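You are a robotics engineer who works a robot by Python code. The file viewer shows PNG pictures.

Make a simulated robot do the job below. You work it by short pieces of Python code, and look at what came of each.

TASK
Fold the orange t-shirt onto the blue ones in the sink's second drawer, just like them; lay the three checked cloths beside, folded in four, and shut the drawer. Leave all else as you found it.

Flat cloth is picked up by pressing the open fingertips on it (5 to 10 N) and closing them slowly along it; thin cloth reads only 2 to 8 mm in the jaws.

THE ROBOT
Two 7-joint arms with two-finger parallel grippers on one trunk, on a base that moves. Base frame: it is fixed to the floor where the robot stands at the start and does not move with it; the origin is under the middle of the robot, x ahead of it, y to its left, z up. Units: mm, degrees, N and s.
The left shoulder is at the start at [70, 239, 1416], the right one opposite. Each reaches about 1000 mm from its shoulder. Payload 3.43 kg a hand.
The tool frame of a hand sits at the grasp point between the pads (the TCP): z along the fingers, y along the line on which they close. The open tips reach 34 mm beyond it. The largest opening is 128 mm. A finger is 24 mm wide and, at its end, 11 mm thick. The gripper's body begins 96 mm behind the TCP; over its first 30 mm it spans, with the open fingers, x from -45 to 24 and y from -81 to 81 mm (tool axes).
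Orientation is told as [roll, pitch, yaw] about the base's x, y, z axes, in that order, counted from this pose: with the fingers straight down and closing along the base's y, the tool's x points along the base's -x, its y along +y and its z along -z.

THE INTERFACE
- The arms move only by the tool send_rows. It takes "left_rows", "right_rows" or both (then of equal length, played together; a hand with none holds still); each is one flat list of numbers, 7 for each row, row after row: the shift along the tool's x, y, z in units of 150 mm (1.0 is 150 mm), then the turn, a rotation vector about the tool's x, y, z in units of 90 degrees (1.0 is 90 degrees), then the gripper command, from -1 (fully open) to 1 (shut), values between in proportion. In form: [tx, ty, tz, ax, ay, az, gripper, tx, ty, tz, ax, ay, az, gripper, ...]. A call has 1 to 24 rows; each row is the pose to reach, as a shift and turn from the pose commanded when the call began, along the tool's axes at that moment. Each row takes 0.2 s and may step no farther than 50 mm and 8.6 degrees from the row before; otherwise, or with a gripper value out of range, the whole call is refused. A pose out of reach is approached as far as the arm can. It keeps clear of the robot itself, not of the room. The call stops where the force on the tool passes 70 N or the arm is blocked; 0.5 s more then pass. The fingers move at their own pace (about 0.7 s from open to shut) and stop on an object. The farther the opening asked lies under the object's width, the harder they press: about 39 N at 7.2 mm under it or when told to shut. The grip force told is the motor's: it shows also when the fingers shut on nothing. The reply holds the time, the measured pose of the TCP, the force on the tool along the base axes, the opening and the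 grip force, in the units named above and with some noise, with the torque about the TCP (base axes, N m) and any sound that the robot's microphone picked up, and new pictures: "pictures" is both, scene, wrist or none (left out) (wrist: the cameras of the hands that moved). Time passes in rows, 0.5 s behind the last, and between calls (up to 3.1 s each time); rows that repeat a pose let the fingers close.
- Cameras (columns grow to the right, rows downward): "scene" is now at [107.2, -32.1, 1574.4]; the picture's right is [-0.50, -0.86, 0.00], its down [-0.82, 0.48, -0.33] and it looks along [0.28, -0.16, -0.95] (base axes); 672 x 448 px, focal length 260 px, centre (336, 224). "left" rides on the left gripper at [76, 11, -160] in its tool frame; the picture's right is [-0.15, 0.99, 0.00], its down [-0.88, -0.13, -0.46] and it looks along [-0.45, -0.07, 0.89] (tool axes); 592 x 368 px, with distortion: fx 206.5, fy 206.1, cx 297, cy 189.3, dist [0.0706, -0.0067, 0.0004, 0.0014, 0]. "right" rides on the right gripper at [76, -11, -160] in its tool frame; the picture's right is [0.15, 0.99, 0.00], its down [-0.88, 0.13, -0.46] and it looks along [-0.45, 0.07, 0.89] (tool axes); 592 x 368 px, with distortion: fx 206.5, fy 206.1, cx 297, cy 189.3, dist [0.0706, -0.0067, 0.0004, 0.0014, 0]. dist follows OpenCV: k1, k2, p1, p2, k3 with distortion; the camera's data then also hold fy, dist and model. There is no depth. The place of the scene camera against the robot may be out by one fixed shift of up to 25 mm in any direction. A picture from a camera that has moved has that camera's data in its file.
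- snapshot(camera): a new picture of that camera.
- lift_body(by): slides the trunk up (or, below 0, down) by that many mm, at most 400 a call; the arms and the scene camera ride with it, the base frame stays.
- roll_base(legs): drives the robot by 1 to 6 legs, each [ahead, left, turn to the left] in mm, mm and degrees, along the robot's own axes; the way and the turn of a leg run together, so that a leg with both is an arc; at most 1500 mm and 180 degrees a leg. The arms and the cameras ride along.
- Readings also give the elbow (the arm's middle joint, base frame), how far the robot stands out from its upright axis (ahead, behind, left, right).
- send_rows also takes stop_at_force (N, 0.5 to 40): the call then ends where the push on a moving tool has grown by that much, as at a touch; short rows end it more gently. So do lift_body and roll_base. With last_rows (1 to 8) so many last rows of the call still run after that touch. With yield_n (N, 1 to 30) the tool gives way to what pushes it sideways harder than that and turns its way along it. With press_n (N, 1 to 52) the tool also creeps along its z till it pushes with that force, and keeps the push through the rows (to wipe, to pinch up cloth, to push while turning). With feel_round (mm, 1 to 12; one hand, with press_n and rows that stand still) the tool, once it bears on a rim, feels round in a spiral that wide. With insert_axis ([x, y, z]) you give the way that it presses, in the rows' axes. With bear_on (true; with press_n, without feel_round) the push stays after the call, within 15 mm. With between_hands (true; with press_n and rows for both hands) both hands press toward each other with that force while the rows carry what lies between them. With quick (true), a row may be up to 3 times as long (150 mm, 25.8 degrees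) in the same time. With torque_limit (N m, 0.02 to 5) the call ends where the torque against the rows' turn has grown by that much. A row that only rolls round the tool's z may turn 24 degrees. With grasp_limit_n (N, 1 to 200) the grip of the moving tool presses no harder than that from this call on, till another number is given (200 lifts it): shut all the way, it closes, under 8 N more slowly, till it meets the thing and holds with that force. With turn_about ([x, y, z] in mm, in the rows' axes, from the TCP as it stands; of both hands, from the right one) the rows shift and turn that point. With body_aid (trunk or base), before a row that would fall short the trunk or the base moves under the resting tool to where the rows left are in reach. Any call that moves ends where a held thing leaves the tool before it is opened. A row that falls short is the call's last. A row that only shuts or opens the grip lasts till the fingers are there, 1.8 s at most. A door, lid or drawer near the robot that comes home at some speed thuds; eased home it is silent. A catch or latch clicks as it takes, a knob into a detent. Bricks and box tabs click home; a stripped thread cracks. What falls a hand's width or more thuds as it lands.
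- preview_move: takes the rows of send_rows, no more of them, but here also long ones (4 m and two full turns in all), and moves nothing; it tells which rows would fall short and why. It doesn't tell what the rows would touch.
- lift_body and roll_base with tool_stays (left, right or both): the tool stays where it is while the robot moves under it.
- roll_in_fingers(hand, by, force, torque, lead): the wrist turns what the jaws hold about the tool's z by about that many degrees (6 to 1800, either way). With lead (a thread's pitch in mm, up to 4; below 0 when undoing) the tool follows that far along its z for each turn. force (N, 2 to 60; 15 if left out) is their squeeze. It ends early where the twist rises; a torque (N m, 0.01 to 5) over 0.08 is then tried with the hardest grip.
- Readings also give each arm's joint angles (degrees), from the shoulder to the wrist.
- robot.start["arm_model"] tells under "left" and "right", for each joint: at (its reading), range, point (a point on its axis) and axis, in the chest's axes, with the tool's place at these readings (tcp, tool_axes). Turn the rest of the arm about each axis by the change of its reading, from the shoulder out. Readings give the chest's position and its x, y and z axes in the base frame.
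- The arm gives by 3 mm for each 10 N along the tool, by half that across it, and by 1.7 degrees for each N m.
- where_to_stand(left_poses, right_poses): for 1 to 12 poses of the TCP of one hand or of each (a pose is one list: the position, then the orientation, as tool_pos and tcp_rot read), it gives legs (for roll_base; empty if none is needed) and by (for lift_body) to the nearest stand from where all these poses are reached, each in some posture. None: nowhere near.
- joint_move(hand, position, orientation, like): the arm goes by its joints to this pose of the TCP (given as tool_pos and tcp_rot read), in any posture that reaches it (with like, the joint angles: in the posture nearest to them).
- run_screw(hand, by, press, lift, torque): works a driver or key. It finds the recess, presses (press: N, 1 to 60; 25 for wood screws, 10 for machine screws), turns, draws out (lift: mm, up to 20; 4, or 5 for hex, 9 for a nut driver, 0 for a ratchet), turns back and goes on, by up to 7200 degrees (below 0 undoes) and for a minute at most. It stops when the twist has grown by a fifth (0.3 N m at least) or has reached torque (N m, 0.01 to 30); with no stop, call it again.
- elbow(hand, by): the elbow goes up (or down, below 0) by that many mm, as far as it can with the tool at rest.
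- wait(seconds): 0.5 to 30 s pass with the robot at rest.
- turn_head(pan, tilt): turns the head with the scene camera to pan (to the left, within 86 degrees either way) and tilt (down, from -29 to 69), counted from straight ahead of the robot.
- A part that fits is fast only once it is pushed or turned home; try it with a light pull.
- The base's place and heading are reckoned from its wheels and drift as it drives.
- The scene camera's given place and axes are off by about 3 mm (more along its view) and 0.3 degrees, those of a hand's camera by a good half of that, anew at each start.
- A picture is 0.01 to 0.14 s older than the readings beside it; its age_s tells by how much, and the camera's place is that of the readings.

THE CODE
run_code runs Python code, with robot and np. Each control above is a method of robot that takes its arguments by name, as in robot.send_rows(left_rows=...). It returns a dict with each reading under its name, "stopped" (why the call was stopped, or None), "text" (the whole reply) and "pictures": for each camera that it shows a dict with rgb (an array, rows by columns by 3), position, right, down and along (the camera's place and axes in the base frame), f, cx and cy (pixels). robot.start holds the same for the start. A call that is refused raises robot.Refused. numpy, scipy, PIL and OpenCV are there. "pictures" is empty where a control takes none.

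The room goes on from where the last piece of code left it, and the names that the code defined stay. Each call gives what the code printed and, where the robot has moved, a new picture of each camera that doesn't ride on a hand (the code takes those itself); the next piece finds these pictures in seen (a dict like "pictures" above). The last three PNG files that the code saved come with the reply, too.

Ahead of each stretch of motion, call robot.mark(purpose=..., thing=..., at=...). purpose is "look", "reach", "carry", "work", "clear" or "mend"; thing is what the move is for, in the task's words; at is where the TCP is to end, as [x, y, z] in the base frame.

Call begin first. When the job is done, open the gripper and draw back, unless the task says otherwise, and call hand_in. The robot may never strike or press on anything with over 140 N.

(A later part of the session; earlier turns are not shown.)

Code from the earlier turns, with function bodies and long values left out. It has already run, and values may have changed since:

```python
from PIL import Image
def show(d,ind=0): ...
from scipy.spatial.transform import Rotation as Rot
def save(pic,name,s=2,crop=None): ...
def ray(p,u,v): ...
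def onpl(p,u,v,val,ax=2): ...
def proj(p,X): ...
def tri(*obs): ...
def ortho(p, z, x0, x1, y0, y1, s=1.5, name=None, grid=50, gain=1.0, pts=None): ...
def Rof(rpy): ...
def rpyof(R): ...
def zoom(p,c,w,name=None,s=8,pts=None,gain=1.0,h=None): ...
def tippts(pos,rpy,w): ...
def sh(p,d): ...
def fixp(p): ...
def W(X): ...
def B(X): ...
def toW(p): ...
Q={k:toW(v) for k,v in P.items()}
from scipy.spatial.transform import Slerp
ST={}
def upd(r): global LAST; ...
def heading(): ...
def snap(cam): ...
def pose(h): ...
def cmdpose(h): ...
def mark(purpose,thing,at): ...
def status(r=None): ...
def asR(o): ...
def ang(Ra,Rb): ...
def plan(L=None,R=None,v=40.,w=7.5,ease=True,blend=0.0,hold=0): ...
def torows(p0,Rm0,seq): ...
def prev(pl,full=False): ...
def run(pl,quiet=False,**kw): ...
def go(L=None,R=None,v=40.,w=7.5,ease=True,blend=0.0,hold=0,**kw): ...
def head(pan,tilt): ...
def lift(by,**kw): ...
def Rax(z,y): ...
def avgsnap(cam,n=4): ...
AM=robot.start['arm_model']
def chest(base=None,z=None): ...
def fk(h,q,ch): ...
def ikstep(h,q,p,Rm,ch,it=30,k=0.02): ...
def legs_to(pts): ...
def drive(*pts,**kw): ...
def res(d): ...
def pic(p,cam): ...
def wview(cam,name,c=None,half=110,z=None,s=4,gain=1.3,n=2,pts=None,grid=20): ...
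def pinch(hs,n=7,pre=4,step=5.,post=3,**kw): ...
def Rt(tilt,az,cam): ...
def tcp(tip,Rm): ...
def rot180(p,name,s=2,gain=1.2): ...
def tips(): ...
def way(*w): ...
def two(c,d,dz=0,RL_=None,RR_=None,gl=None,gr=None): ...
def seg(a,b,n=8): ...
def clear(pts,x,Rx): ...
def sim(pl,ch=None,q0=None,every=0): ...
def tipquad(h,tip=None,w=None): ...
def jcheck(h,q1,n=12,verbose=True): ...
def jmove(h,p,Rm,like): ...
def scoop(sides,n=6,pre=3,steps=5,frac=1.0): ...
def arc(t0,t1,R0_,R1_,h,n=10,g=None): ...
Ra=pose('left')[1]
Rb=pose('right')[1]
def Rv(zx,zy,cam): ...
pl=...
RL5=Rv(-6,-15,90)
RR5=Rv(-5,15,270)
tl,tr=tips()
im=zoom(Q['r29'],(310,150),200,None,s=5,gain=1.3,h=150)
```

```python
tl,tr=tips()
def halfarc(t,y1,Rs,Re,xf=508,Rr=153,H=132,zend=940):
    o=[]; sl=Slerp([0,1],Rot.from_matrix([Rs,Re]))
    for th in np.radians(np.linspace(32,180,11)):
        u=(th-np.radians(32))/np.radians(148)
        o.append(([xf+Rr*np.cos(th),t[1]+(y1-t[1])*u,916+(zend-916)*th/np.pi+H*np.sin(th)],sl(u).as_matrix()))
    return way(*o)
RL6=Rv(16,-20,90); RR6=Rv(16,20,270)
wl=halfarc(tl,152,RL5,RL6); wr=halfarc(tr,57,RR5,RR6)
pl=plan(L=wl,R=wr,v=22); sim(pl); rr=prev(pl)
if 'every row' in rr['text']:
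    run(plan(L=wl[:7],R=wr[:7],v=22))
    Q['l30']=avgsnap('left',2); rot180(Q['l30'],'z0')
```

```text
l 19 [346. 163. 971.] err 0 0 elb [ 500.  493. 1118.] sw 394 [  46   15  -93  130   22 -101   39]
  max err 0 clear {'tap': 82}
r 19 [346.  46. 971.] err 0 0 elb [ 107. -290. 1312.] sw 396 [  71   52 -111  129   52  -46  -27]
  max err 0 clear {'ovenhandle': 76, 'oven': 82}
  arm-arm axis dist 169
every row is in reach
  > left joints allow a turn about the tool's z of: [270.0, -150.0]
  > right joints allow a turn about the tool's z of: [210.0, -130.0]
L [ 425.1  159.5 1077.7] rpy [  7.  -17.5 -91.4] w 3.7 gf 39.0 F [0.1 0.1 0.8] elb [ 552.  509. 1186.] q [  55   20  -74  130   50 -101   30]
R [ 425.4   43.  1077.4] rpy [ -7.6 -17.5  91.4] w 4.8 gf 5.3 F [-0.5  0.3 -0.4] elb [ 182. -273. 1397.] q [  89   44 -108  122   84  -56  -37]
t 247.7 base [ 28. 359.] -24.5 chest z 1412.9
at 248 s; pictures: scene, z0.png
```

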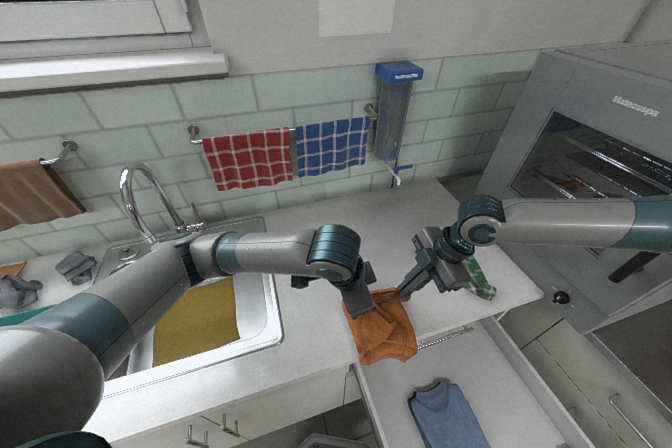

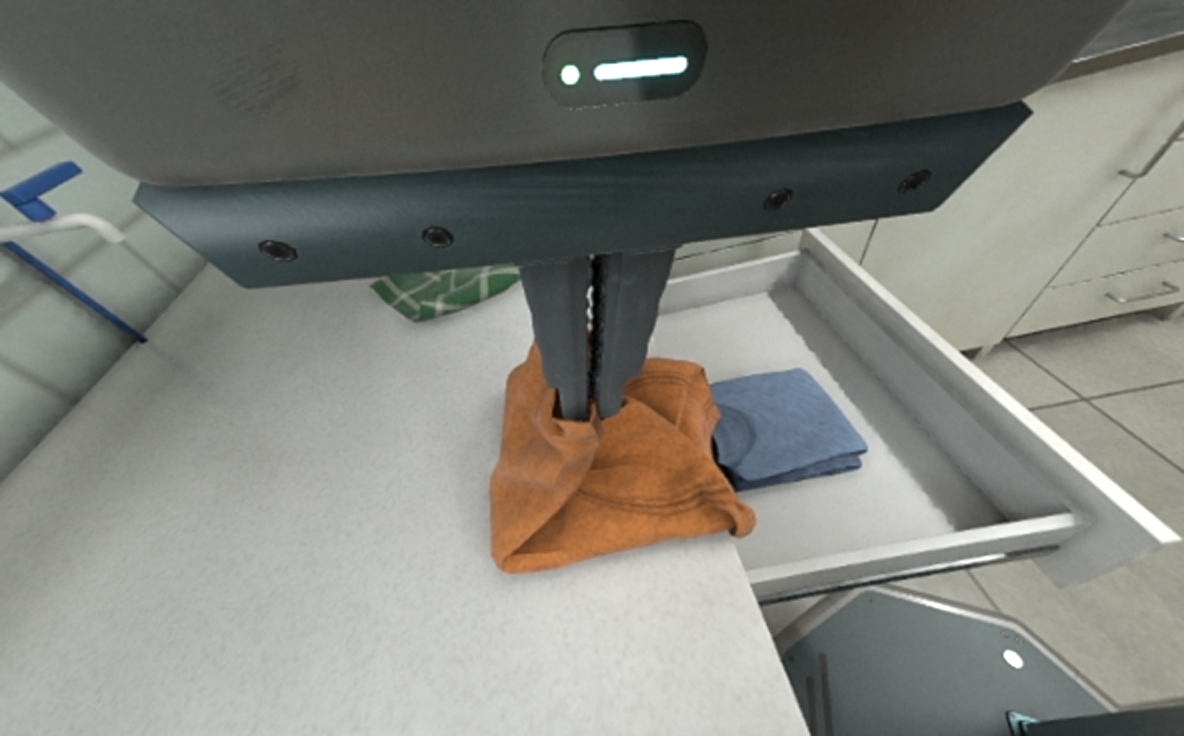

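```python
run(plan(L=wl[7:],R=wr[7:],v=18))
Q['l31']=avgsnap('left',2); im=zoom(Q['l31'],(320,130),260,None,s=4,gain=1.3,h=200); Image.fromarray(im[::-1,::-1]).save('z0.png')
Q['r31']=avgsnap('right',2); im=zoom(Q['r31'],(280,130),260,None,s=4,gain=1.3,h=200); Image.fromarray(im[::-1,::-1]).save('z1.png')
Q['o3']=avgsnap('scene',4); ortho(Q['o3'],925,260,580,-50,260,s=2.6,name='z2',gain=1.3,grid=20)
```

```text
> left joints allow a turn about the tool's z of: [280.0, -170.0]
  > right joints allow a turn about the tool's z of: [260.0, -180.0]
L [345.9 162.7 970.4] rpy [ 16.1 -19.5 -92.4] w 3.7 gf 39.5 F [ 0.3 -0.4  0.9] elb [ 491.  498. 1114.] q [  44   15  -92  130   20 -101   38]
R [345.4  45.7 971. ] rpy [-16.  -19.1  92.7] w 4.8 gf 5.4 F [-0.3  0.5  0.1] elb [ 105. -289. 1312.] q [  71   52 -111  130   51  -47  -26]
t 249.9 base [ 28. 359.] -24.5 chest z 1415.5
at 253 s; pictures: scene, z0.png, z1.png, z2.png
```

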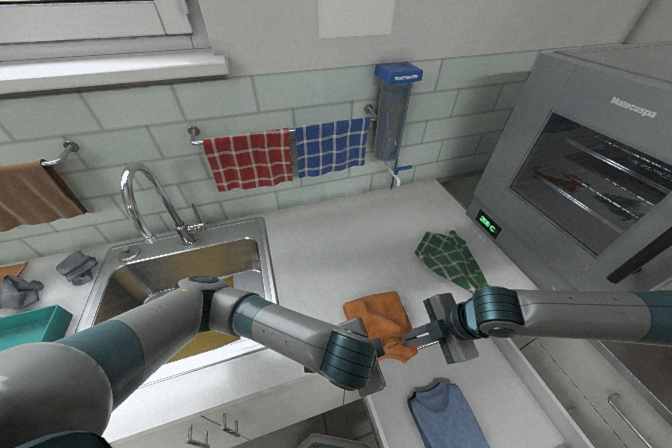

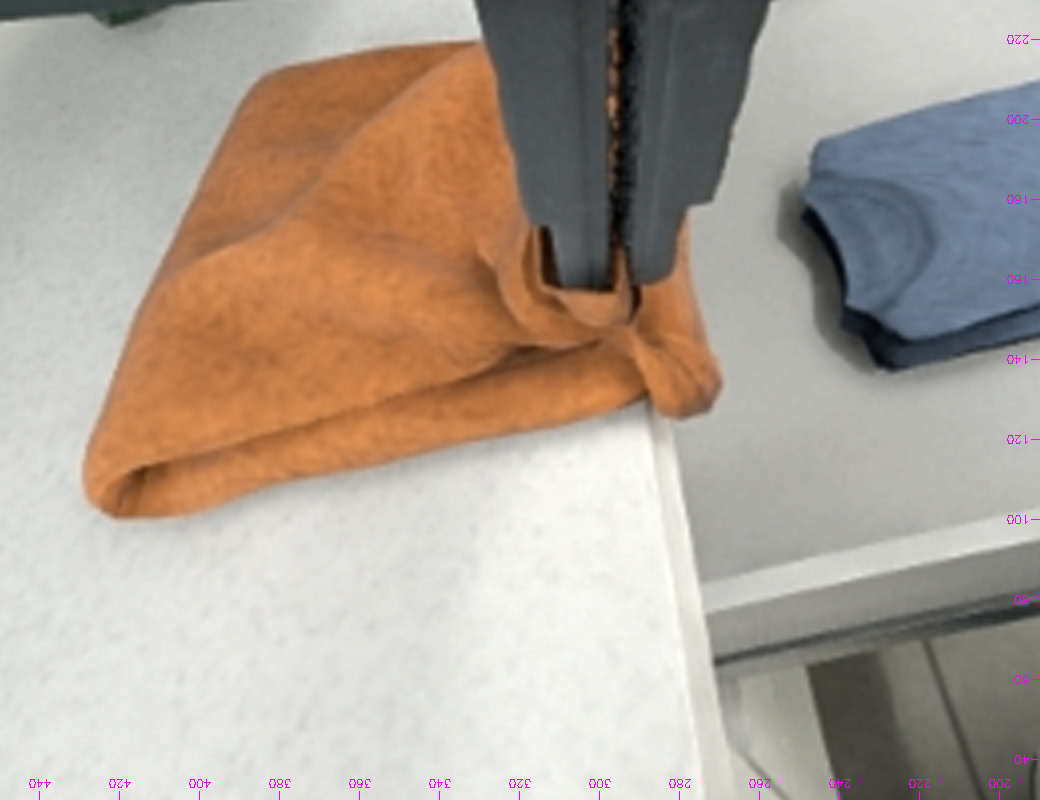

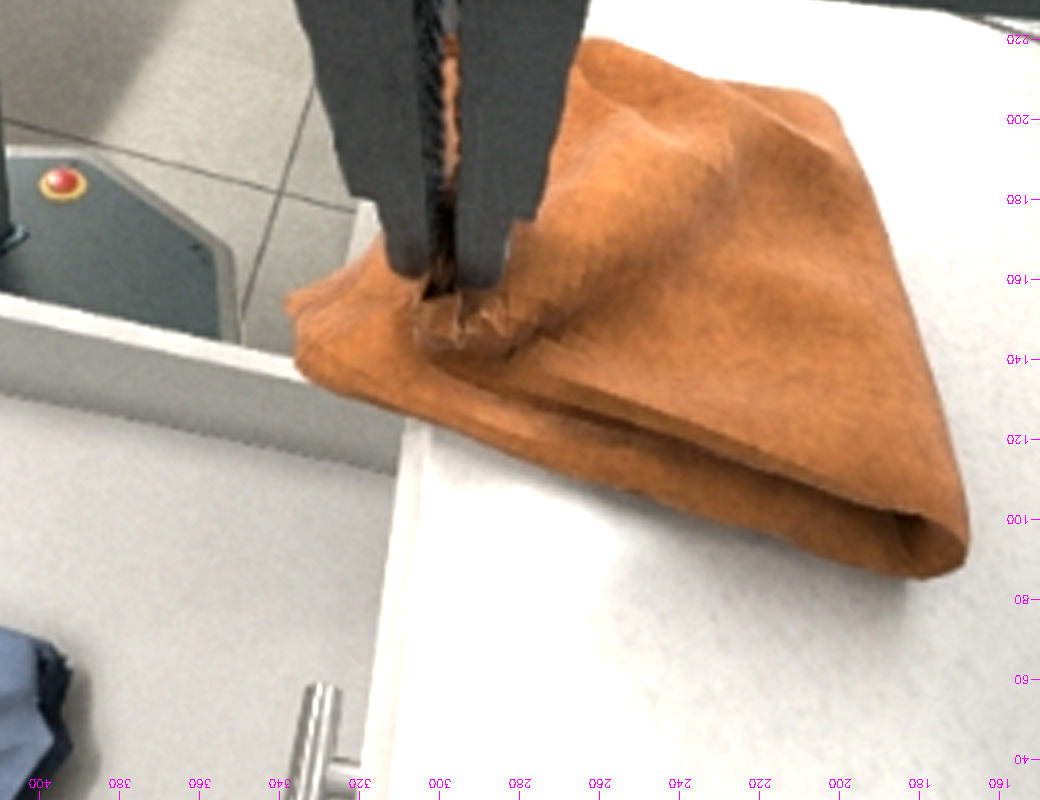

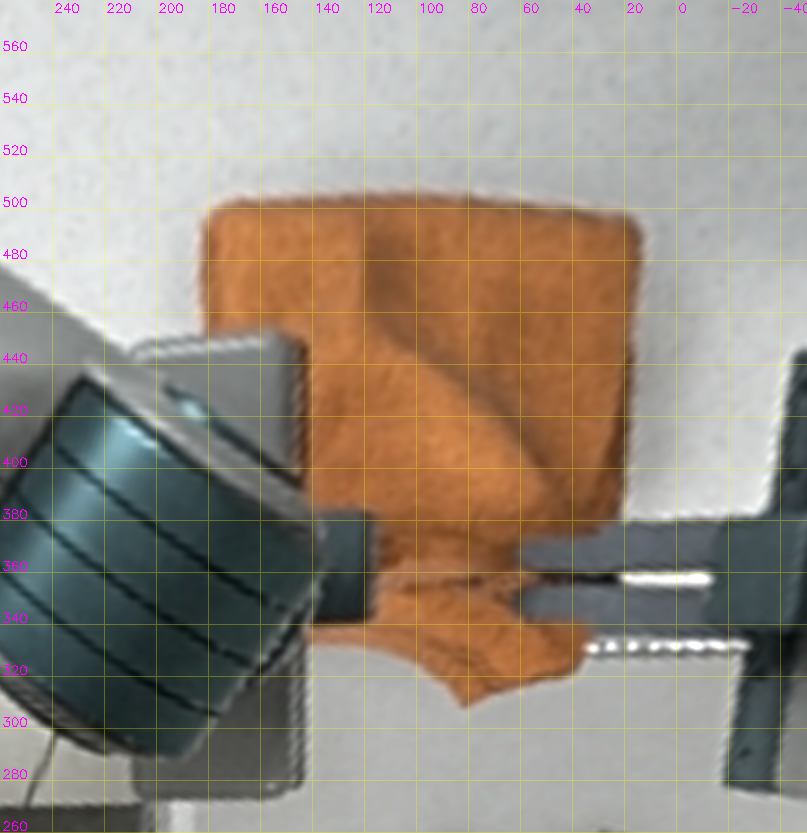

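```python
tl,tr=tips()
RL7=Rv(24,-20,90); RR7=Rv(24,20,270)
def rel(t,Ra,Rb,sy): return way((t+[-10,0,-2],Ra,0),(t+[-19,0,-1],Ra,20),(t+[-34,0,2],Rb,24),(t+[-52,4*sy,14],Rb,26),(t+[-70,15*sy,45],Rb,30))
pl=plan(L=rel(tl,RL6,RL7,1),R=rel(tr,RR6,RR7,-1),v=11,ease=False); sim(pl); rr=prev(pl)
```

```text
l 8 [ 272.  177. 1014.] err 0 0 elb [ 506.  344. 1208.] sw 356 [  63   -4 -115  136   30 -113   73]
  max err 0 clear {}
r 8 [ 271.   31. 1015.] err 16 2 elb [   0. -309. 1328.] sw 323 [  67   66 -111  142   36  -47  -23]
  max err 18 clear {}
  arm-arm axis dist 183
every row is in reach
at 256 s; pictures: scene
```

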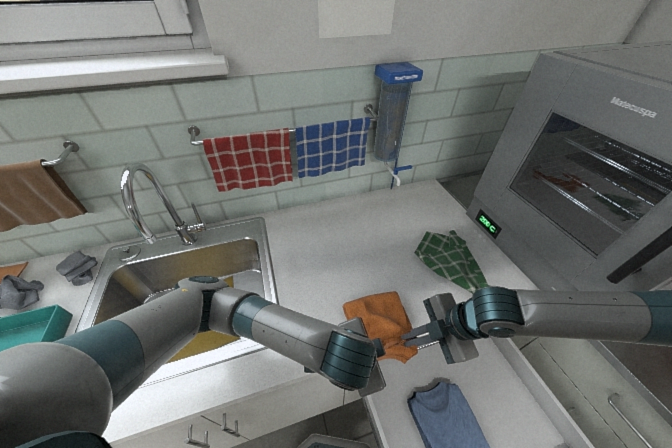

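```python
RL7=Rv(19,-20,90); RR7=Rv(19,20,270)
def rel(t,Ra,Rb,sy): return way((t+[-10,0,-2],Ra,0),(t+[-19,0,-1],Ra,20),(t+[-34,0,2],Rb,24),(t+[-50,4*sy,14],Rb,26),(t+[-58,15*sy,40],Rb,30))
pl=plan(L=rel(tl,RL6,RL7,1),R=rel(tr,RR6,RR7,-1),v=11,ease=False)
mark('clear','orange t-shirt',[288,177,1010]); run(pl)
Q['l32']=avgsnap('left',2); im=zoom(Q['l32'],(340,130),260,None,s=4,gain=1.3,h=200); Image.fromarray(im[::-1,::-1]).save('z0.png')
Q['r32']=avgsnap('right',2); im=zoom(Q['r32'],(260,130),260,None,s=4,gain=1.3,h=200); Image.fromarray(im[::-1,::-1]).save('z1.png')
Q['o4']=avgsnap('scene',4); ortho(Q['o4'],925,260,580,-50,260,s=2.6,name='z2',gain=1.3,grid=20)
```

```text
> left joints allow a turn about the tool's z of: [280.0, -120.0]
  > right joints allow a turn about the tool's z of: [210.0, -170.0]
L [ 286.6  177.5 1010.2] rpy [ 19.  -18.9 -93.3] w 28.6 gf 0.0 F [0.  0.  0.9] elb [ 479.  436. 1119.] q [  47    7  -99  137   21 -115   49]
R [ 286.2   30.6 1010. ] rpy [-19.  -19.3  93.2] w 29.9 gf 0.0 F [0.1 0.1 0. ] elb [  32. -308. 1335.] q [  72   62 -112  140   46  -48  -25]
t 258.7 base [ 28. 359.] -24.5 chest z 1415.5
at 259 s; pictures: scene, z0.png, z1.png, z2.png
```

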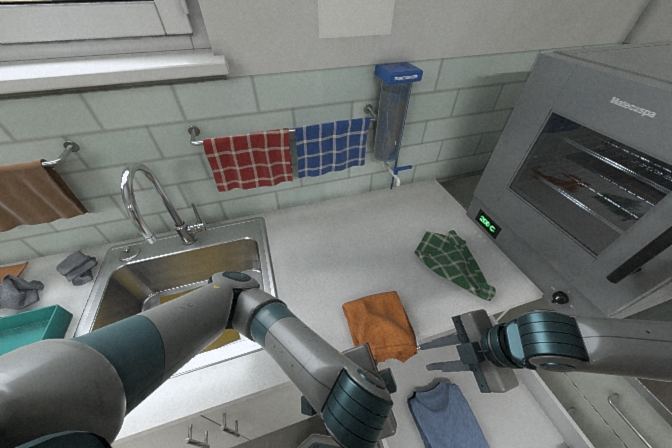

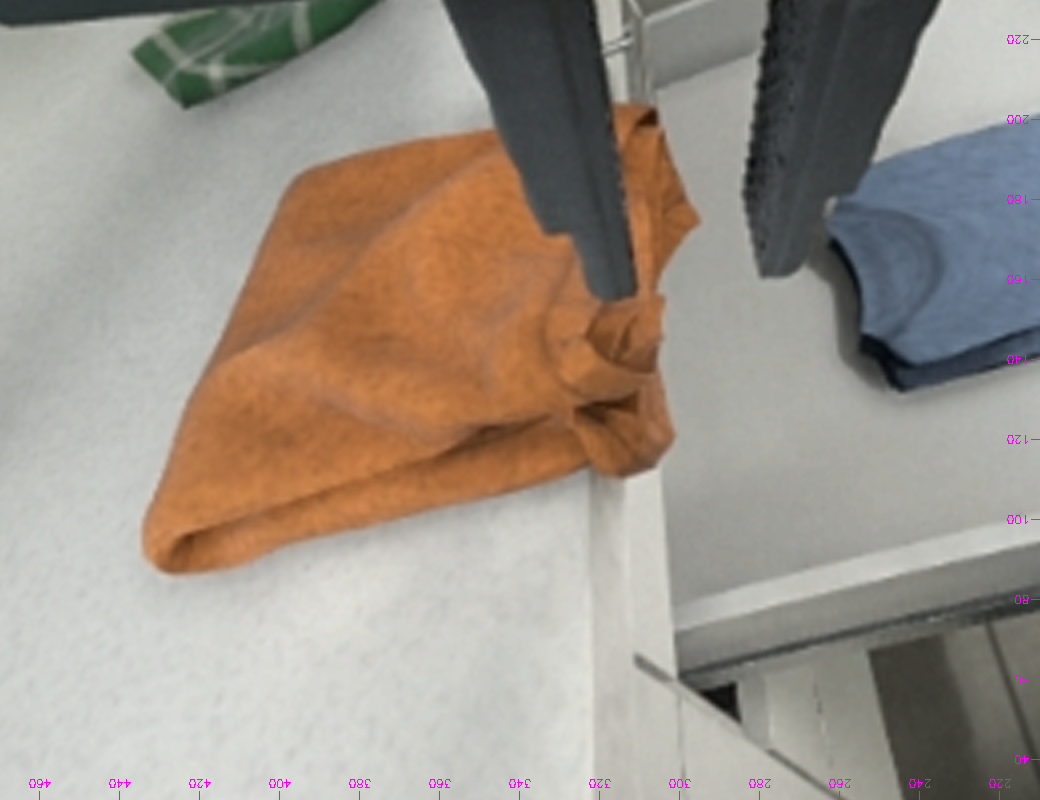

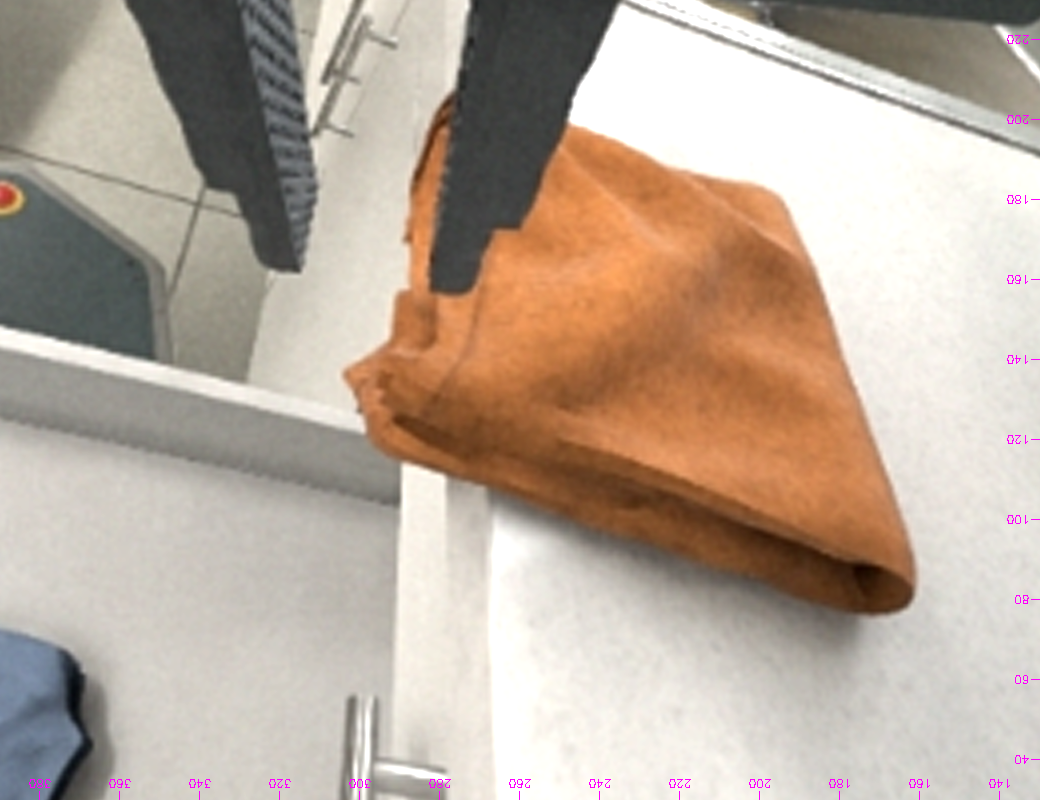

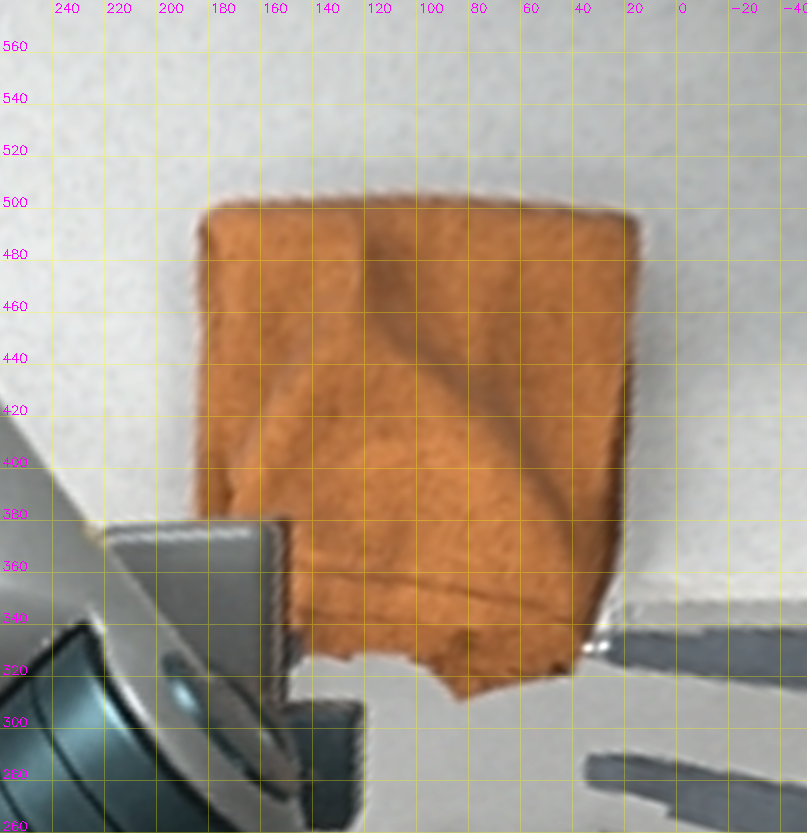

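```python
def fake(L=None,R=None,start=None,**kw):
    """plan from given start poses without touching the robot"""
    global cmdpose
    old=cmdpose; cmdpose=lambda h:start[h]
    try: return plan(L,R,**kw)
    finally: cmdpose=old
def moved(base,z=None):
    ch=chest(base,z); return ch,{h:fk(h,ST[h+'_joint angles'],ch)[:2] for h in('left','right')}
def pair(c,tilt,sp=17,d=100,g=None):
    c=np.array(c,float); o=[]
    for sy in(1,-1):
        Rm=Rot.from_euler('y',-tilt,degrees=True).as_matrix()@Rv(0,-sy*sp,90 if sy>0 else 270)
        o.append((tcp(c+[0,sy*d/2,0],Rm),Rm,g))
    return o
def both(*ps): return dict(L=[p[0] for p in ps],R=[p[1] for p in ps])
for base in [(-170,150,-8)]:
    ch,st=moved(base)
    pl=fake(**both(pair([290,110,925],80,g=50),pair([354,110,917],80),pair([370,110,990],60),pair([420,110,1110],25),pair([250,20,1080],15),pair([90,-53,870],10),pair([180,-53,800],5),pair([255,-53,695],0)),start=st,blend=0.5)
    sim(pl,ch,every=4)
```

```text
l 0 [ 136.   57. 1008.] err 0 0 elb [ 274.  338. 1158.] sw 350 [  54    5 -108  137   22 -113   56]
l 4 [195. 112. 970.] err 22 5 elb [ 307.  241. 1256.] sw 381 [  71   -9 -145  132   12 -113   80]
l 8 [256. 166. 933.] err 0 0 elb [ 242.  455. 1128.] sw 472 [  49   19 -136  115  -44 -112   32]
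l 12 [337. 170. 988.] err 0 0 elb [ 317.  471. 1250.] sw 411 [  69   23 -136  127  -20  -99   40]
l 16 [ 388.  170. 1101.] err 0 0 elb [ 334.  526. 1448.] sw 376 [  98   32 -125  133   30  -65   35]
l 20 [ 317.  121. 1124.] err 0 0 elb [ 344.  472. 1493.] sw 369 [ 103   24 -121  134   52  -59   38]
l 24 [ 202.   61. 1058.] err 0 0 elb [ 362.  358. 1408.] sw 355 [  91    9 -120  136   45  -70   55]
l 28 [111.  19. 938.] err 0 0 elb [ 325.  279. 1270.] sw 409 [  73   -2 -127  127   32  -75   62]
l 32 [172.   7. 835.] err 0 0 elb [ 319.  306. 1242.] sw 514 [  69    1 -131  107   34  -53   51]
l 36 [255.   7. 728.] err 0 0 elb [ 300.  291. 1210.] sw 639 [  64   -2 -138   78   53  -27   30]
  max err 27 clear {'counter': -3}
r 0 [ 175.  -83. 1008.] err 0 0 elb [  24. -486. 1323.] sw 328 [  69   62 -111  141   38  -49  -21]
r 4 [215. -18. 970.] err 0 0 elb [  12. -434. 1192.] sw 353 [  42   51 -102  137  -18  -59   -1]
r 8 [257.  46. 933.] err 0 0 elb [ -13. -342. 1084.] sw 476 [ 25  36 -97 114 -62 -64  13]
r 12 [337.  50. 988.] err 0 0 elb [  66. -347. 1129.] sw 433 [ 39  35 -92 122 -26 -64  -1]
r 16 [ 388.   50. 1101.] err 0 0 elb [ 179. -347. 1259.] sw 421 [ 65  32 -83 125  37 -74 -11]
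r 20 [3.170e+02 1.000e+00 1.124e+03] err 0 0 elb [ 156. -392. 1298.] sw 385 [ 69  40 -79 131  60 -78 -12]
r 24 [ 202.  -59. 1058.] err 9 1 elb [  60. -454. 1274.] sw 323 [ 59  54 -84 142  53 -74 -11]
r 28 [ 111. -100.  938.] err 0 0 elb [ -37. -479. 1244.] sw 335 [ 41  62 -92 140  34 -61 -15]
r 32 [ 172. -113.  835.] err 0 0 elb [   9. -448. 1212.] sw 464 [ 43  54 -95 117  46 -50 -26]
r 36 [ 255. -113.  728.] err 0 0 elb [  78. -376. 1167.] sw 611 [ 45  39 -98  85  68 -41 -47]
  max err 13 clear {'ovenhandle': 34, 'oven': 12, 'counter': -3}
  arm-arm axis dist 184
at 259 s; pictures: none, as the robot has not moved
```

```python
def boxd(P_,lo,hi): return np.linalg.norm(np.maximum(np.maximum(lo-P_,P_-hi),0),axis=1)
def evalpath(h,q,seq,ch):
    worst={}; emax=0; q6=0; sw=1e9; swx=0; lo,hi=np.array(AM[h]['range']).T; jm=1e9
    for p,Rm,g in seq:
        q,e,a,pts=ikstep(h,q,p,Rm,ch,it=15); emax=max(emax,e+a); jm=min(jm,np.minimum(q-lo,hi-q).min())
        c=clear(pts,p,Rm); c.pop('counter')
        arm=np.vstack([seg((pts[1]+pts[3])/2,pts[3],4),seg(pts[3],pts[5])])
        c['counter']=min(boxd(arm,np.array([358,-420,0]),np.array([970,2000,911])).min()-65,boxd(arm,np.array([-2000,-1200,0]),np.array([250,-470,900])).min()-65)
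        loc=(np.vstack([seg(pts[3],pts[5]),seg(pts[5],p-110*Rm[:,2])])-ch[0])@ch[1]
        c['chest']=boxd(loc,np.array([-130,-190,-290]),np.array([140,190,70])).min()-55
        for k,v in c.items(): worst[k]=min(worst.get(k,1e9),v)
    return emax,jm,worst,q
def postures(h,p,Rm,ch,n=14,seed=0):
    rng=np.random.default_rng(seed); out=[]
    for _ in range(n):
        q0=np.array([rng.uniform(0,80),rng.uniform(0,60),rng.uniform(-110,-20),100,rng.uniform(-70,70),-70,rng.uniform(-40,60)])
        q,e,a,pts=ikstep(h,q0,p,Rm,ch,it=60)
        if e+a<2 and all(np.linalg.norm(pts[3]-o[1])>45 for o in out): out.append((q,pts[3]))
    return out
path=[pair([290,110,925],80),pair([354,110,917],80),pair([360,110,990],62),pair([360,110,1130],30),pair([250,20,1050],20),pair([90,-53,870],10),pair([180,-53,800],5),pair([255,-53,695],0)]
st={'left':path[0][0][:2],'right':path[0][1][:2]}
pl=fake(**both(*path[1:]),start=st,v=48,w=10,ease=False)
import time; t0=time.time()
for base in [(-170,150,-8),(-200,170,-15),(-160,220,-20),(-240,120,-10)]:
    ch=chest(base); print(base)
    for h in('left','right'):
        res_=[]
        for q,el in postures(h,*st[h],ch,n=8):
            e,jm,w,qe=evalpath(h,q,pl[h],ch); res_.append((min(min(w.values()),jm*6)-5*e,q.round(),el.round(),round(e),round(jm),{k:round(v) for k,v in w.items() if v<90}))
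        res_.sort(key=lambda x:-x[0]); print('  ',h,*res_[0][1:])
print(time.time()-t0)
```

```text
(-170, 150, -8)
   left [  40.   27. -123.  114.  -55. -101.   23.] [ 193.  509. 1100.] 0 3 {'counter': 46, 'chest': 32}
   right [-17.  19. -39. 113. -62. -19. -20.] [-242. -206. 1015.] 10 2 {'counter': 46, 'chest': 79}
(-200, 170, -15)
   left [  40.   29. -121.  113.  -51. -104.   26.] [ 208.  495. 1108.] 0 4 {'counter': 46, 'chest': 69}
   right [ 27.  32. -93. 108. -62. -53.  13.] [ -82. -318. 1076.] 0 10 {'oven': 75, 'counter': 46}
(-160, 220, -20)
   left [ -2.  26. -70. 113. -74. -74.   3.] [  41.  574. 1018.] 20 2 {'counter': 46, 'chest': 40}
   right [ 12.  36. -74. 111. -67. -35.   7.] [-173. -270. 1060.] 0 9 {'counter': 46}
(-240, 120, -10)
   left [ 11.  37. -76. 112. -64. -65.  11.] [ -10.  560. 1065.] 0 9 {'counter': 46, 'chest': 88}
   right [ 17.  27. -76. 105. -60. -46.   3.] [-121. -311. 1038.] 0 12 {'counter': 46}
1.1598827838897705
at 259 s; pictures: none, as the robot has not moved
```

```python
mark('reach','orange t-shirt',[74,10,1010])
drive((-110,280,-16),(-230,130,-12))
Q['p0']=head(3,45); save(Q['p0'],'z0')
Q['l33']=avgsnap('left',2); Q['r33']=avgsnap('right',2); rot180(Q['l33'],'z1'); rot180(Q['r33'],'z2')
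```

```text
L [  59.6    8.8 1010.2] rpy [ 19.  -18.8 -81.1] w 28.6 gf 0.1 F [-0.4 -0.9  1.5] elb [ 195.  303. 1119.] q [  47    6  -99  137   21 -115   49]
R [  90.3 -134.9 1009.7] rpy [-19.1 -19.4 105.4] w 29.9 gf 0.1 F [-0.3 -0.1 -0.6] elb [ -85. -518. 1335.] q [  72   63 -112  140   46  -48  -25]
t 261.8 base [-230.  134.] -11.9 chest z 1415.5
at 263 s; pictures: scene, z0.png, z1.png, z2.png
```

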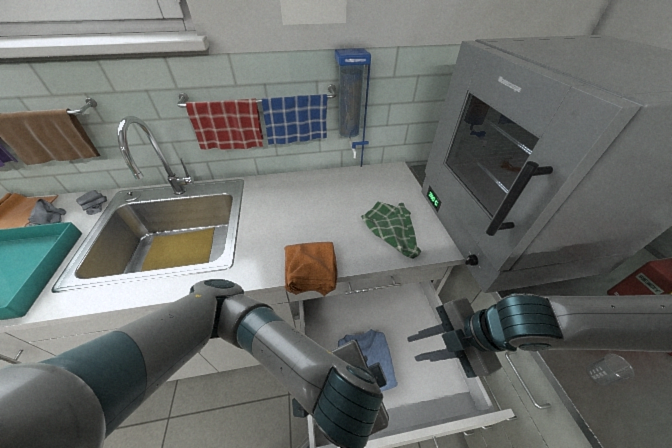

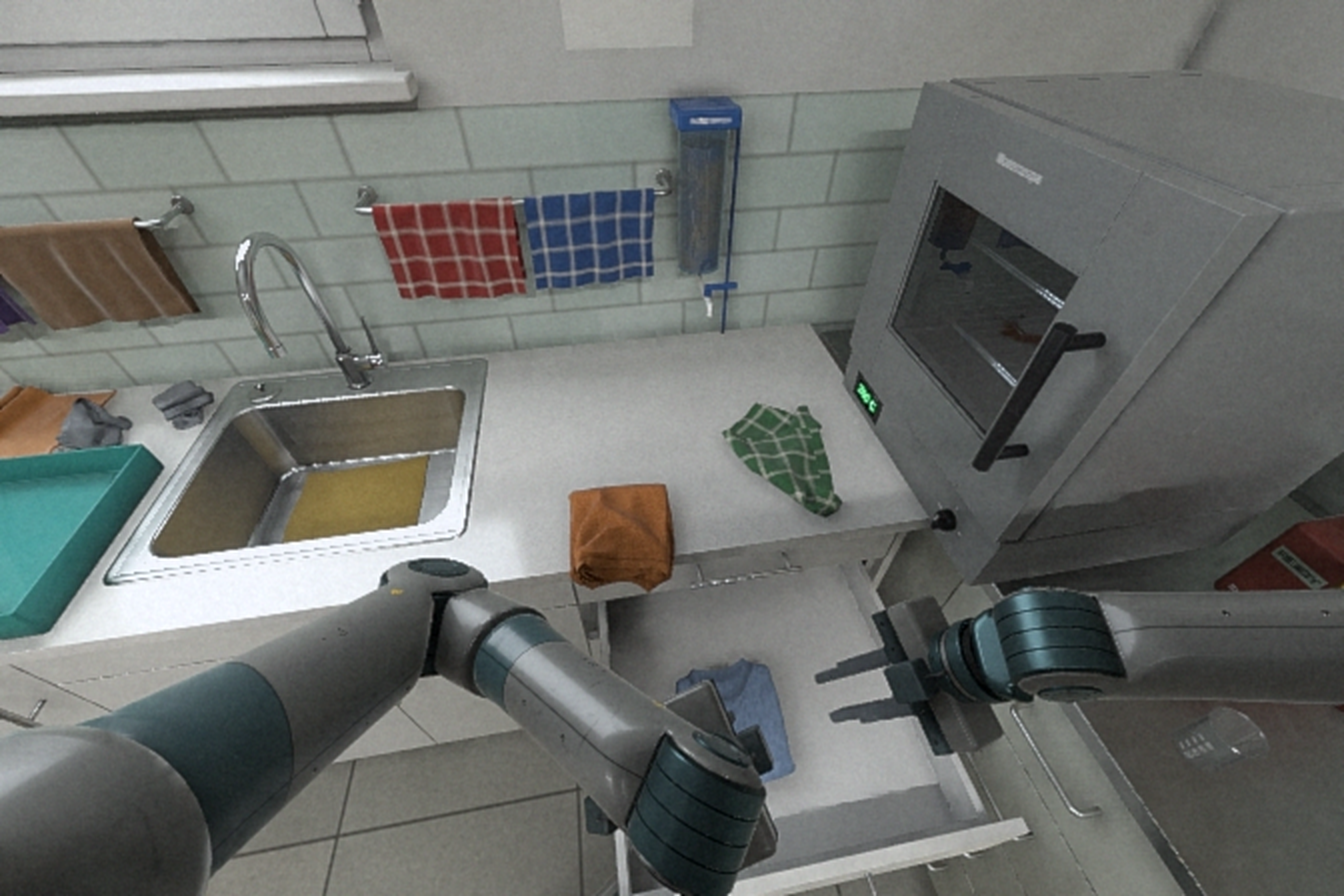

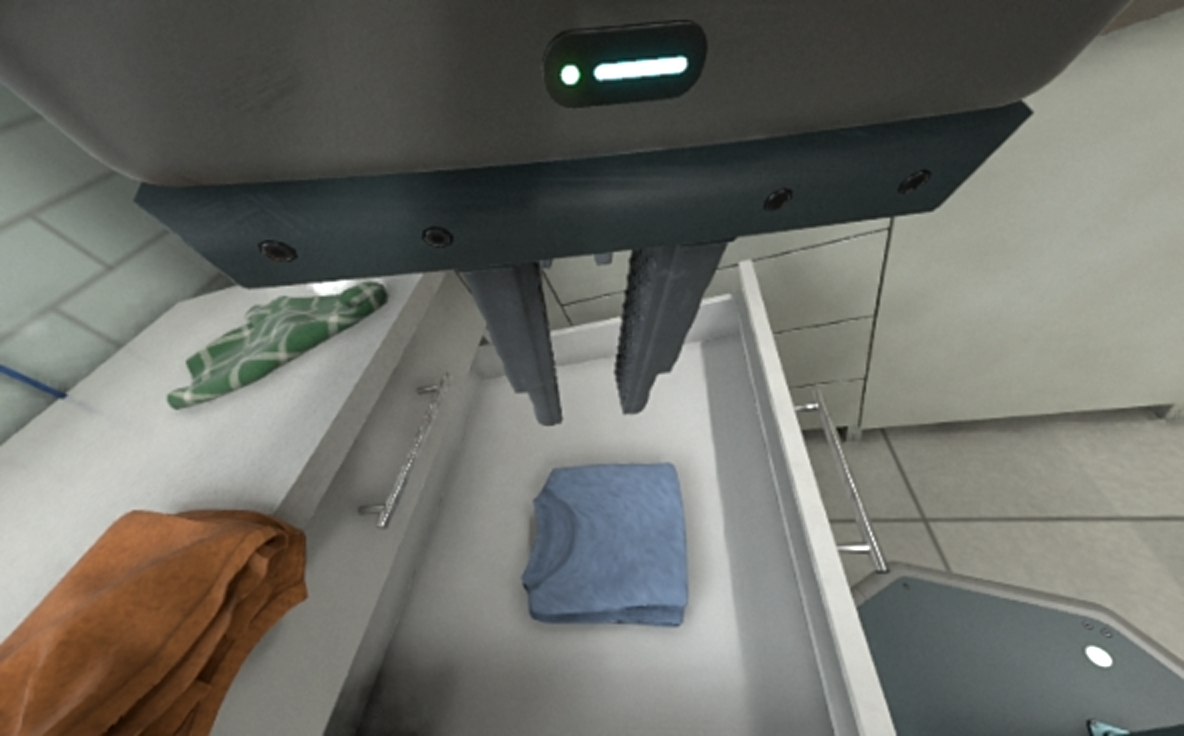

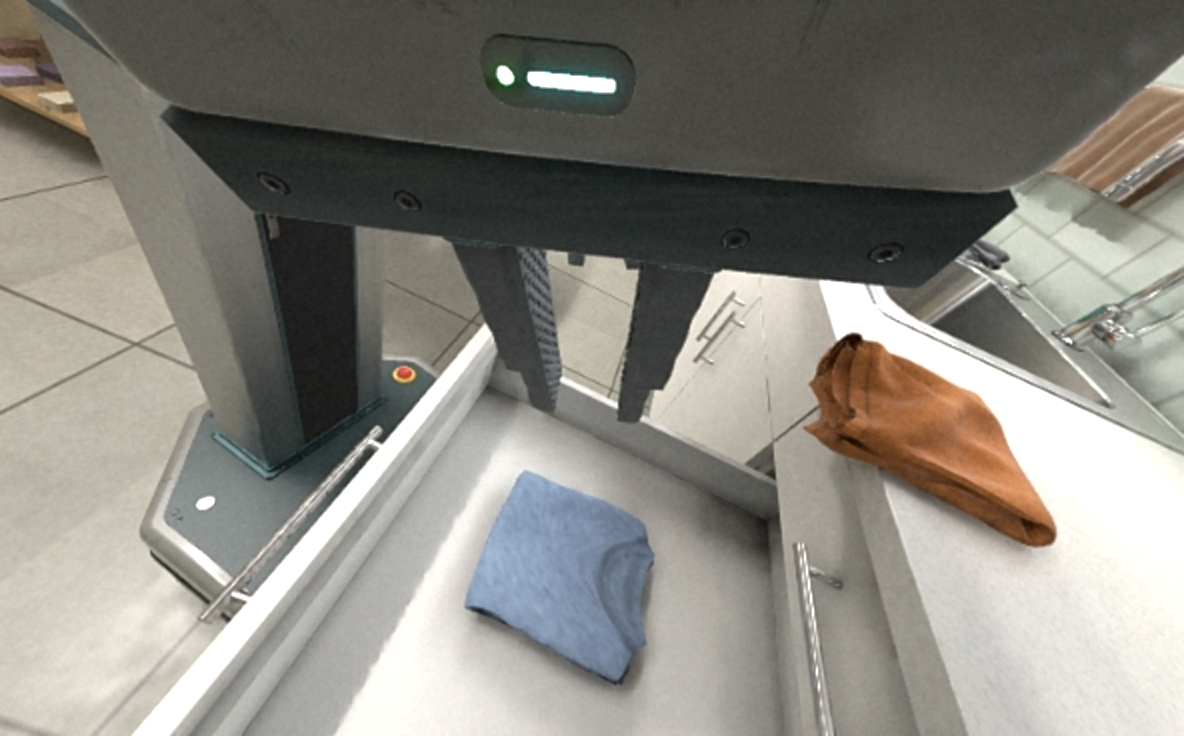

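```python
def o_(U,V): return (591.5-U/2,367.5-V/2)
for nm,a,b in [('nearR',(672,463),(466,605)),('nearL',(686,606),(526,471)),('farR',(553,469),(620,679)),('farL',(533,612),(644,521)),('neckL',(523,583),(654,556)),('neckR',(533,498),(647,641)),('or neckR',(306,598),(804,428)),('or shoulderR',(305,531),(846,456)),('or foldR',(130,511),(1054,535)),('handle1',(381,527),(799,543))]:
    print(nm,tri((Q['l33'],*o_(*a)),(Q['r33'],*o_(*b))))
print('edge',[onpl(Q['r33'],*o_(*uv),911).round() for uv in[(905,560),(955,710),(822,290)]],[onpl(Q['l33'],*o_(*uv),911).round() for uv in[(290,490),(400,318)]])
pre=pair([285,108,928],80); ch=chest(); QS={}
for h,pp,seed in(('left',pre[0],[11,37,-76,112,-64,-65,11]),('right',pre[1],[17,27,-76,105,-60,-46,3])):
    QS[h],e,a,pts=ikstep(h,seed,pp[0],pp[1],ch,it=80); print(h,QS[h].round(),round(e),pts[3].round()); jcheck(h,QS[h])
```

```text
nearR (array([  99.6, -135.2,  654.9]), [array([-0.6,  0.1]), array([-0.8, -0.1])])
nearL (array([ 92.5,  19.2, 654.7]), [array([ 0.4, -0.1]), array([0.3, 0.1])])
farR (array([ 263.8, -135.2,  661.2]), [array([-0.4,  0. ]), array([-0.6, -0. ])])
farL (array([259.7,  30.9, 654.6]), [array([-0.2,  0. ]), array([-0.2,  0. ])])
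neckL (array([2.853e+02, 3.000e-01, 6.440e+02]), [array([-0.3,  0. ]), array([-0.3,  0. ])])
neckR (array([285.5, -95.2, 661.4]), [array([-0.5,  0. ]), array([-0.6, -0. ])])
or neckR (array([322.3,  69.2, 878.4]), [array([-1.3, -0. ]), array([-0.8,  0.2])])
or shoulderR (array([338.6,  29.2, 899.1]), [array([1.2, 0.2]), array([ 1. , -0.2])])
or foldR (array([491.1,  19.1, 933.9]), [array([-2.5, -0.4]), array([-2.5,  0.4])])
handle1 (array([362.1,  -6.9, 807.7]), [array([-0.9, -0.1]), array([-0.9,  0.1])])
edge [array([356., -60., 911.]), array([ 357., -142.,  911.]), array([353., 330., 911.])] [array([363.,   0., 911.]), array([ 362., -207.,  911.])]
left [ 10.  37. -76. 114. -65. -68.  10.] 0 [   3.  563. 1060.]
tips [(71, 3, 981), (120, -15, 964), (179, -4, 950), (232, 32, 939), (270, 83, 934), (286, 135, 931)] clear {}
right [ 17.  28. -77. 107. -60. -45.   3.] 0 [-132. -310. 1041.]
tips [(97, -119, 981), (168, -95, 954), (224, -58, 939), (265, -19, 932), (286, 17, 931), (290, 46, 930)] clear {}
at 263 s; pictures: none, as the robot has not moved
```

```python
mark('reach','orange t-shirt',[320,165,922])
jmove('left',pre[0][0],pre[0][1],QS['left']); jmove('right',pre[1][0],pre[1][1],QS['right'])
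Q['l34']=avgsnap('left',2); zoom(Q['l34'],(296,150),260,'z0',s=4,gain=1.3,h=200)
Q['r34']=avgsnap('right',2); zoom(Q['r34'],(296,150),260,'z1',s=4,gain=1.3,h=200)
```

```text
L [253.3 168.1 934. ] rpy [  80.6   -3.  -106.7] w 28.6 gf 0.0 F [ 1.6 -0.3  3.5] elb [   3.  564. 1060.] q [ 10  37 -76 114 -66 -69  10]
R [  91.7 -133.1 1009.9] rpy [-19.  -19.3 105.4] w 29.9 gf 0.0 F [-0.4  0.2 -0.7] elb [ -85. -518. 1336.] q [  72   63 -112  140   46  -48  -26]
t 265.8 base [-230.  134.] -11.9 chest z 1415.1
L [253.1 169.1 933.7] rpy [  80.6   -3.  -106.6] w 28.6 gf 0.0 F [ 1.5 -0.7  3.8] elb [   3.  564. 1059.] q [ 10  37 -76 114 -66 -69  10]
R [252.7  48.7 933.6] rpy [-80.2  -2.9 106.7] w 29.9 gf 0.1 F [2.2 0.6 1. ] elb [-143. -304. 1036.] q [ 14  28 -74 107 -60 -44   0]
t 269.9 base [-230.  134.] -11.9 chest z 1415.3
at 270 s; pictures: scene, z0.png, z1.png
```

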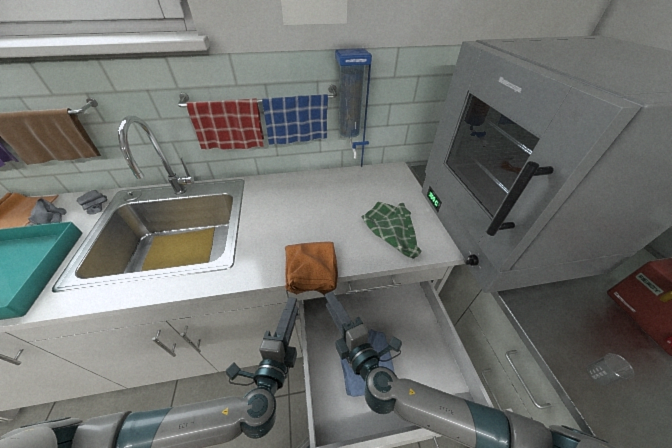

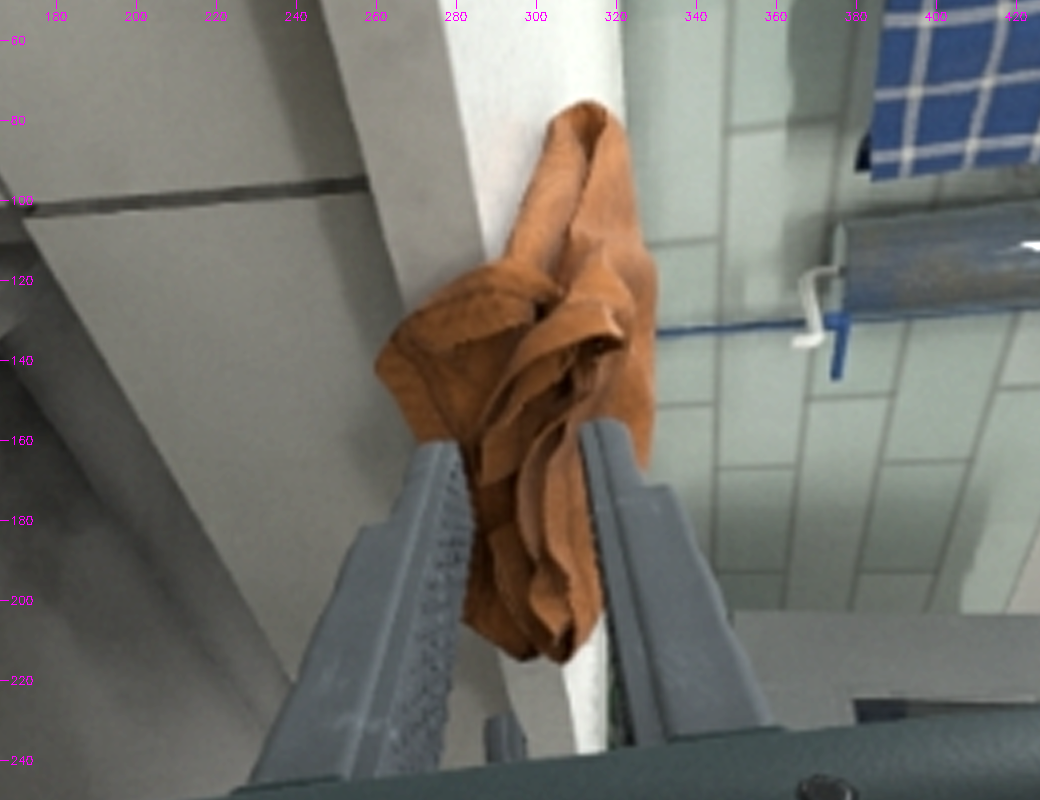

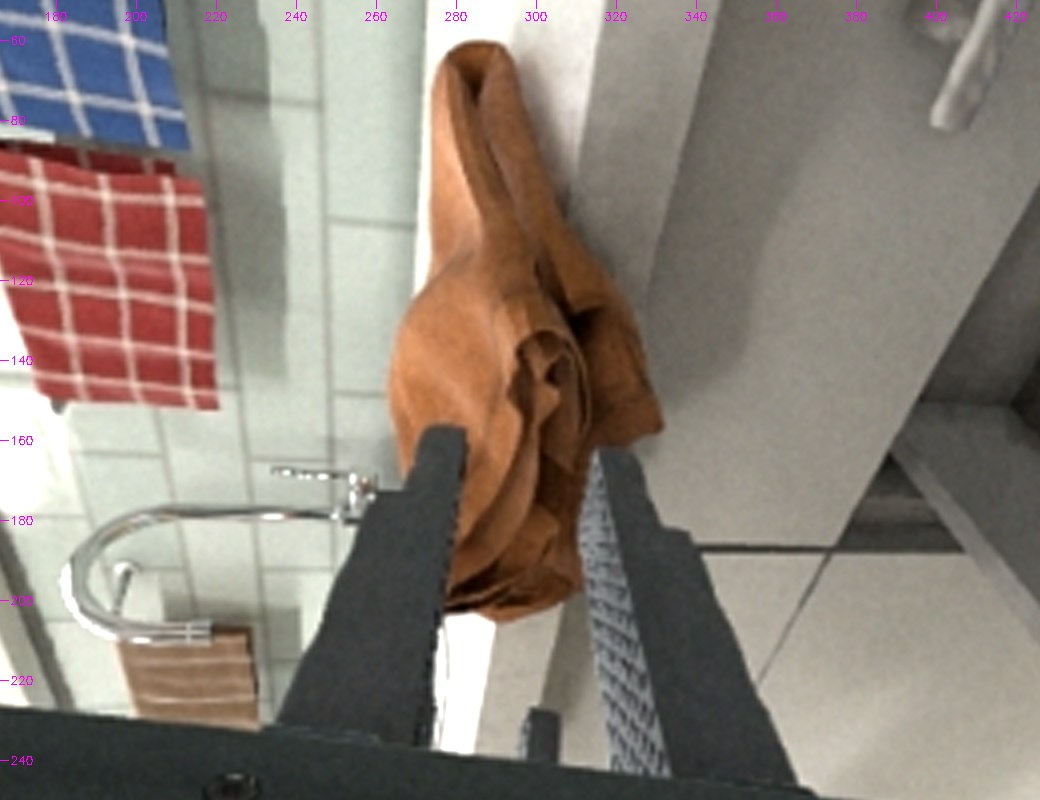

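```python
for nm,uv in [('neckL',(260,142)),('shoulderL',(292,115)),('hemL',(322,135)),('puff',(330,140))]:
    print(nm,[onpl(Q['l34'],*uv,x,0).round() for x in (325,340,355)])
for nm,uv in [('neckR',(332,157)),('shoulderR',(317,122)),('hemR',(296,138))]:
    print(nm,[onpl(Q['r34'],*uv,x,0).round() for x in (325,340,355)])
print('neckR',tri((Q['r34'],332,157),(Q['r33'],*o_(804,428))))
print('neckL',tri((Q['l34'],260,142),(Q['r33'],*o_(808,385))))
print('edge top',[onpl(Q['l34'],*uv,x,0).round(1) for x in (356,360) for uv in [(280,80),(286,112)]],[onpl(Q['r34'],*uv,x,0).round(1) for x in (356,360) for uv in [(314,60),(308,100)]])
Q['p1']=avgsnap('scene',4); ortho(Q['p1'],915,260,560,-40,240,s=2.8,name='z0',gain=1.3,grid=20,pts=tips())
```

```text
neckL [array([325., 169., 881.]), array([340., 160., 875.]), array([355., 151., 869.])]
shoulderL [array([325., 198., 923.]), array([340., 191., 920.]), array([355., 184., 917.])]
hemL [array([325., 173., 952.]), array([340., 165., 951.]), array([355., 156., 950.])]
puff [array([325., 167., 960.]), array([340., 158., 960.]), array([355., 148., 959.])]
neckR [array([325.,  71., 876.]), array([340.,  82., 869.]), array([355.,  93., 862.])]
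shoulderR [array([325.,  28., 905.]), array([340.,  35., 900.]), array([355.,  42., 895.])]
hemR [array([325.,  48., 924.]), array([340.,  57., 921.]), array([355.,  65., 918.])]
neckR (array([321. ,  68.5, 877.6]), [array([-0.,  0.]), array([-0., -0.])])
neckL (array([343.7, 156.8, 871.5]), [array([-1.3,  0.7]), array([-0.8,  0.3])])
edge top [array([356. , 221. , 909.6]), array([356. , 187.5, 910. ]), array([360. , 219.8, 908.6]), array([360. , 185.7, 909. ])] [array([356. , -19.7, 911.8]), array([356. ,  18. , 910.7]), array([360. , -18.8, 910.8]), array([360. ,  19.5, 909.7])]
at 270 s; pictures: z0.png
```

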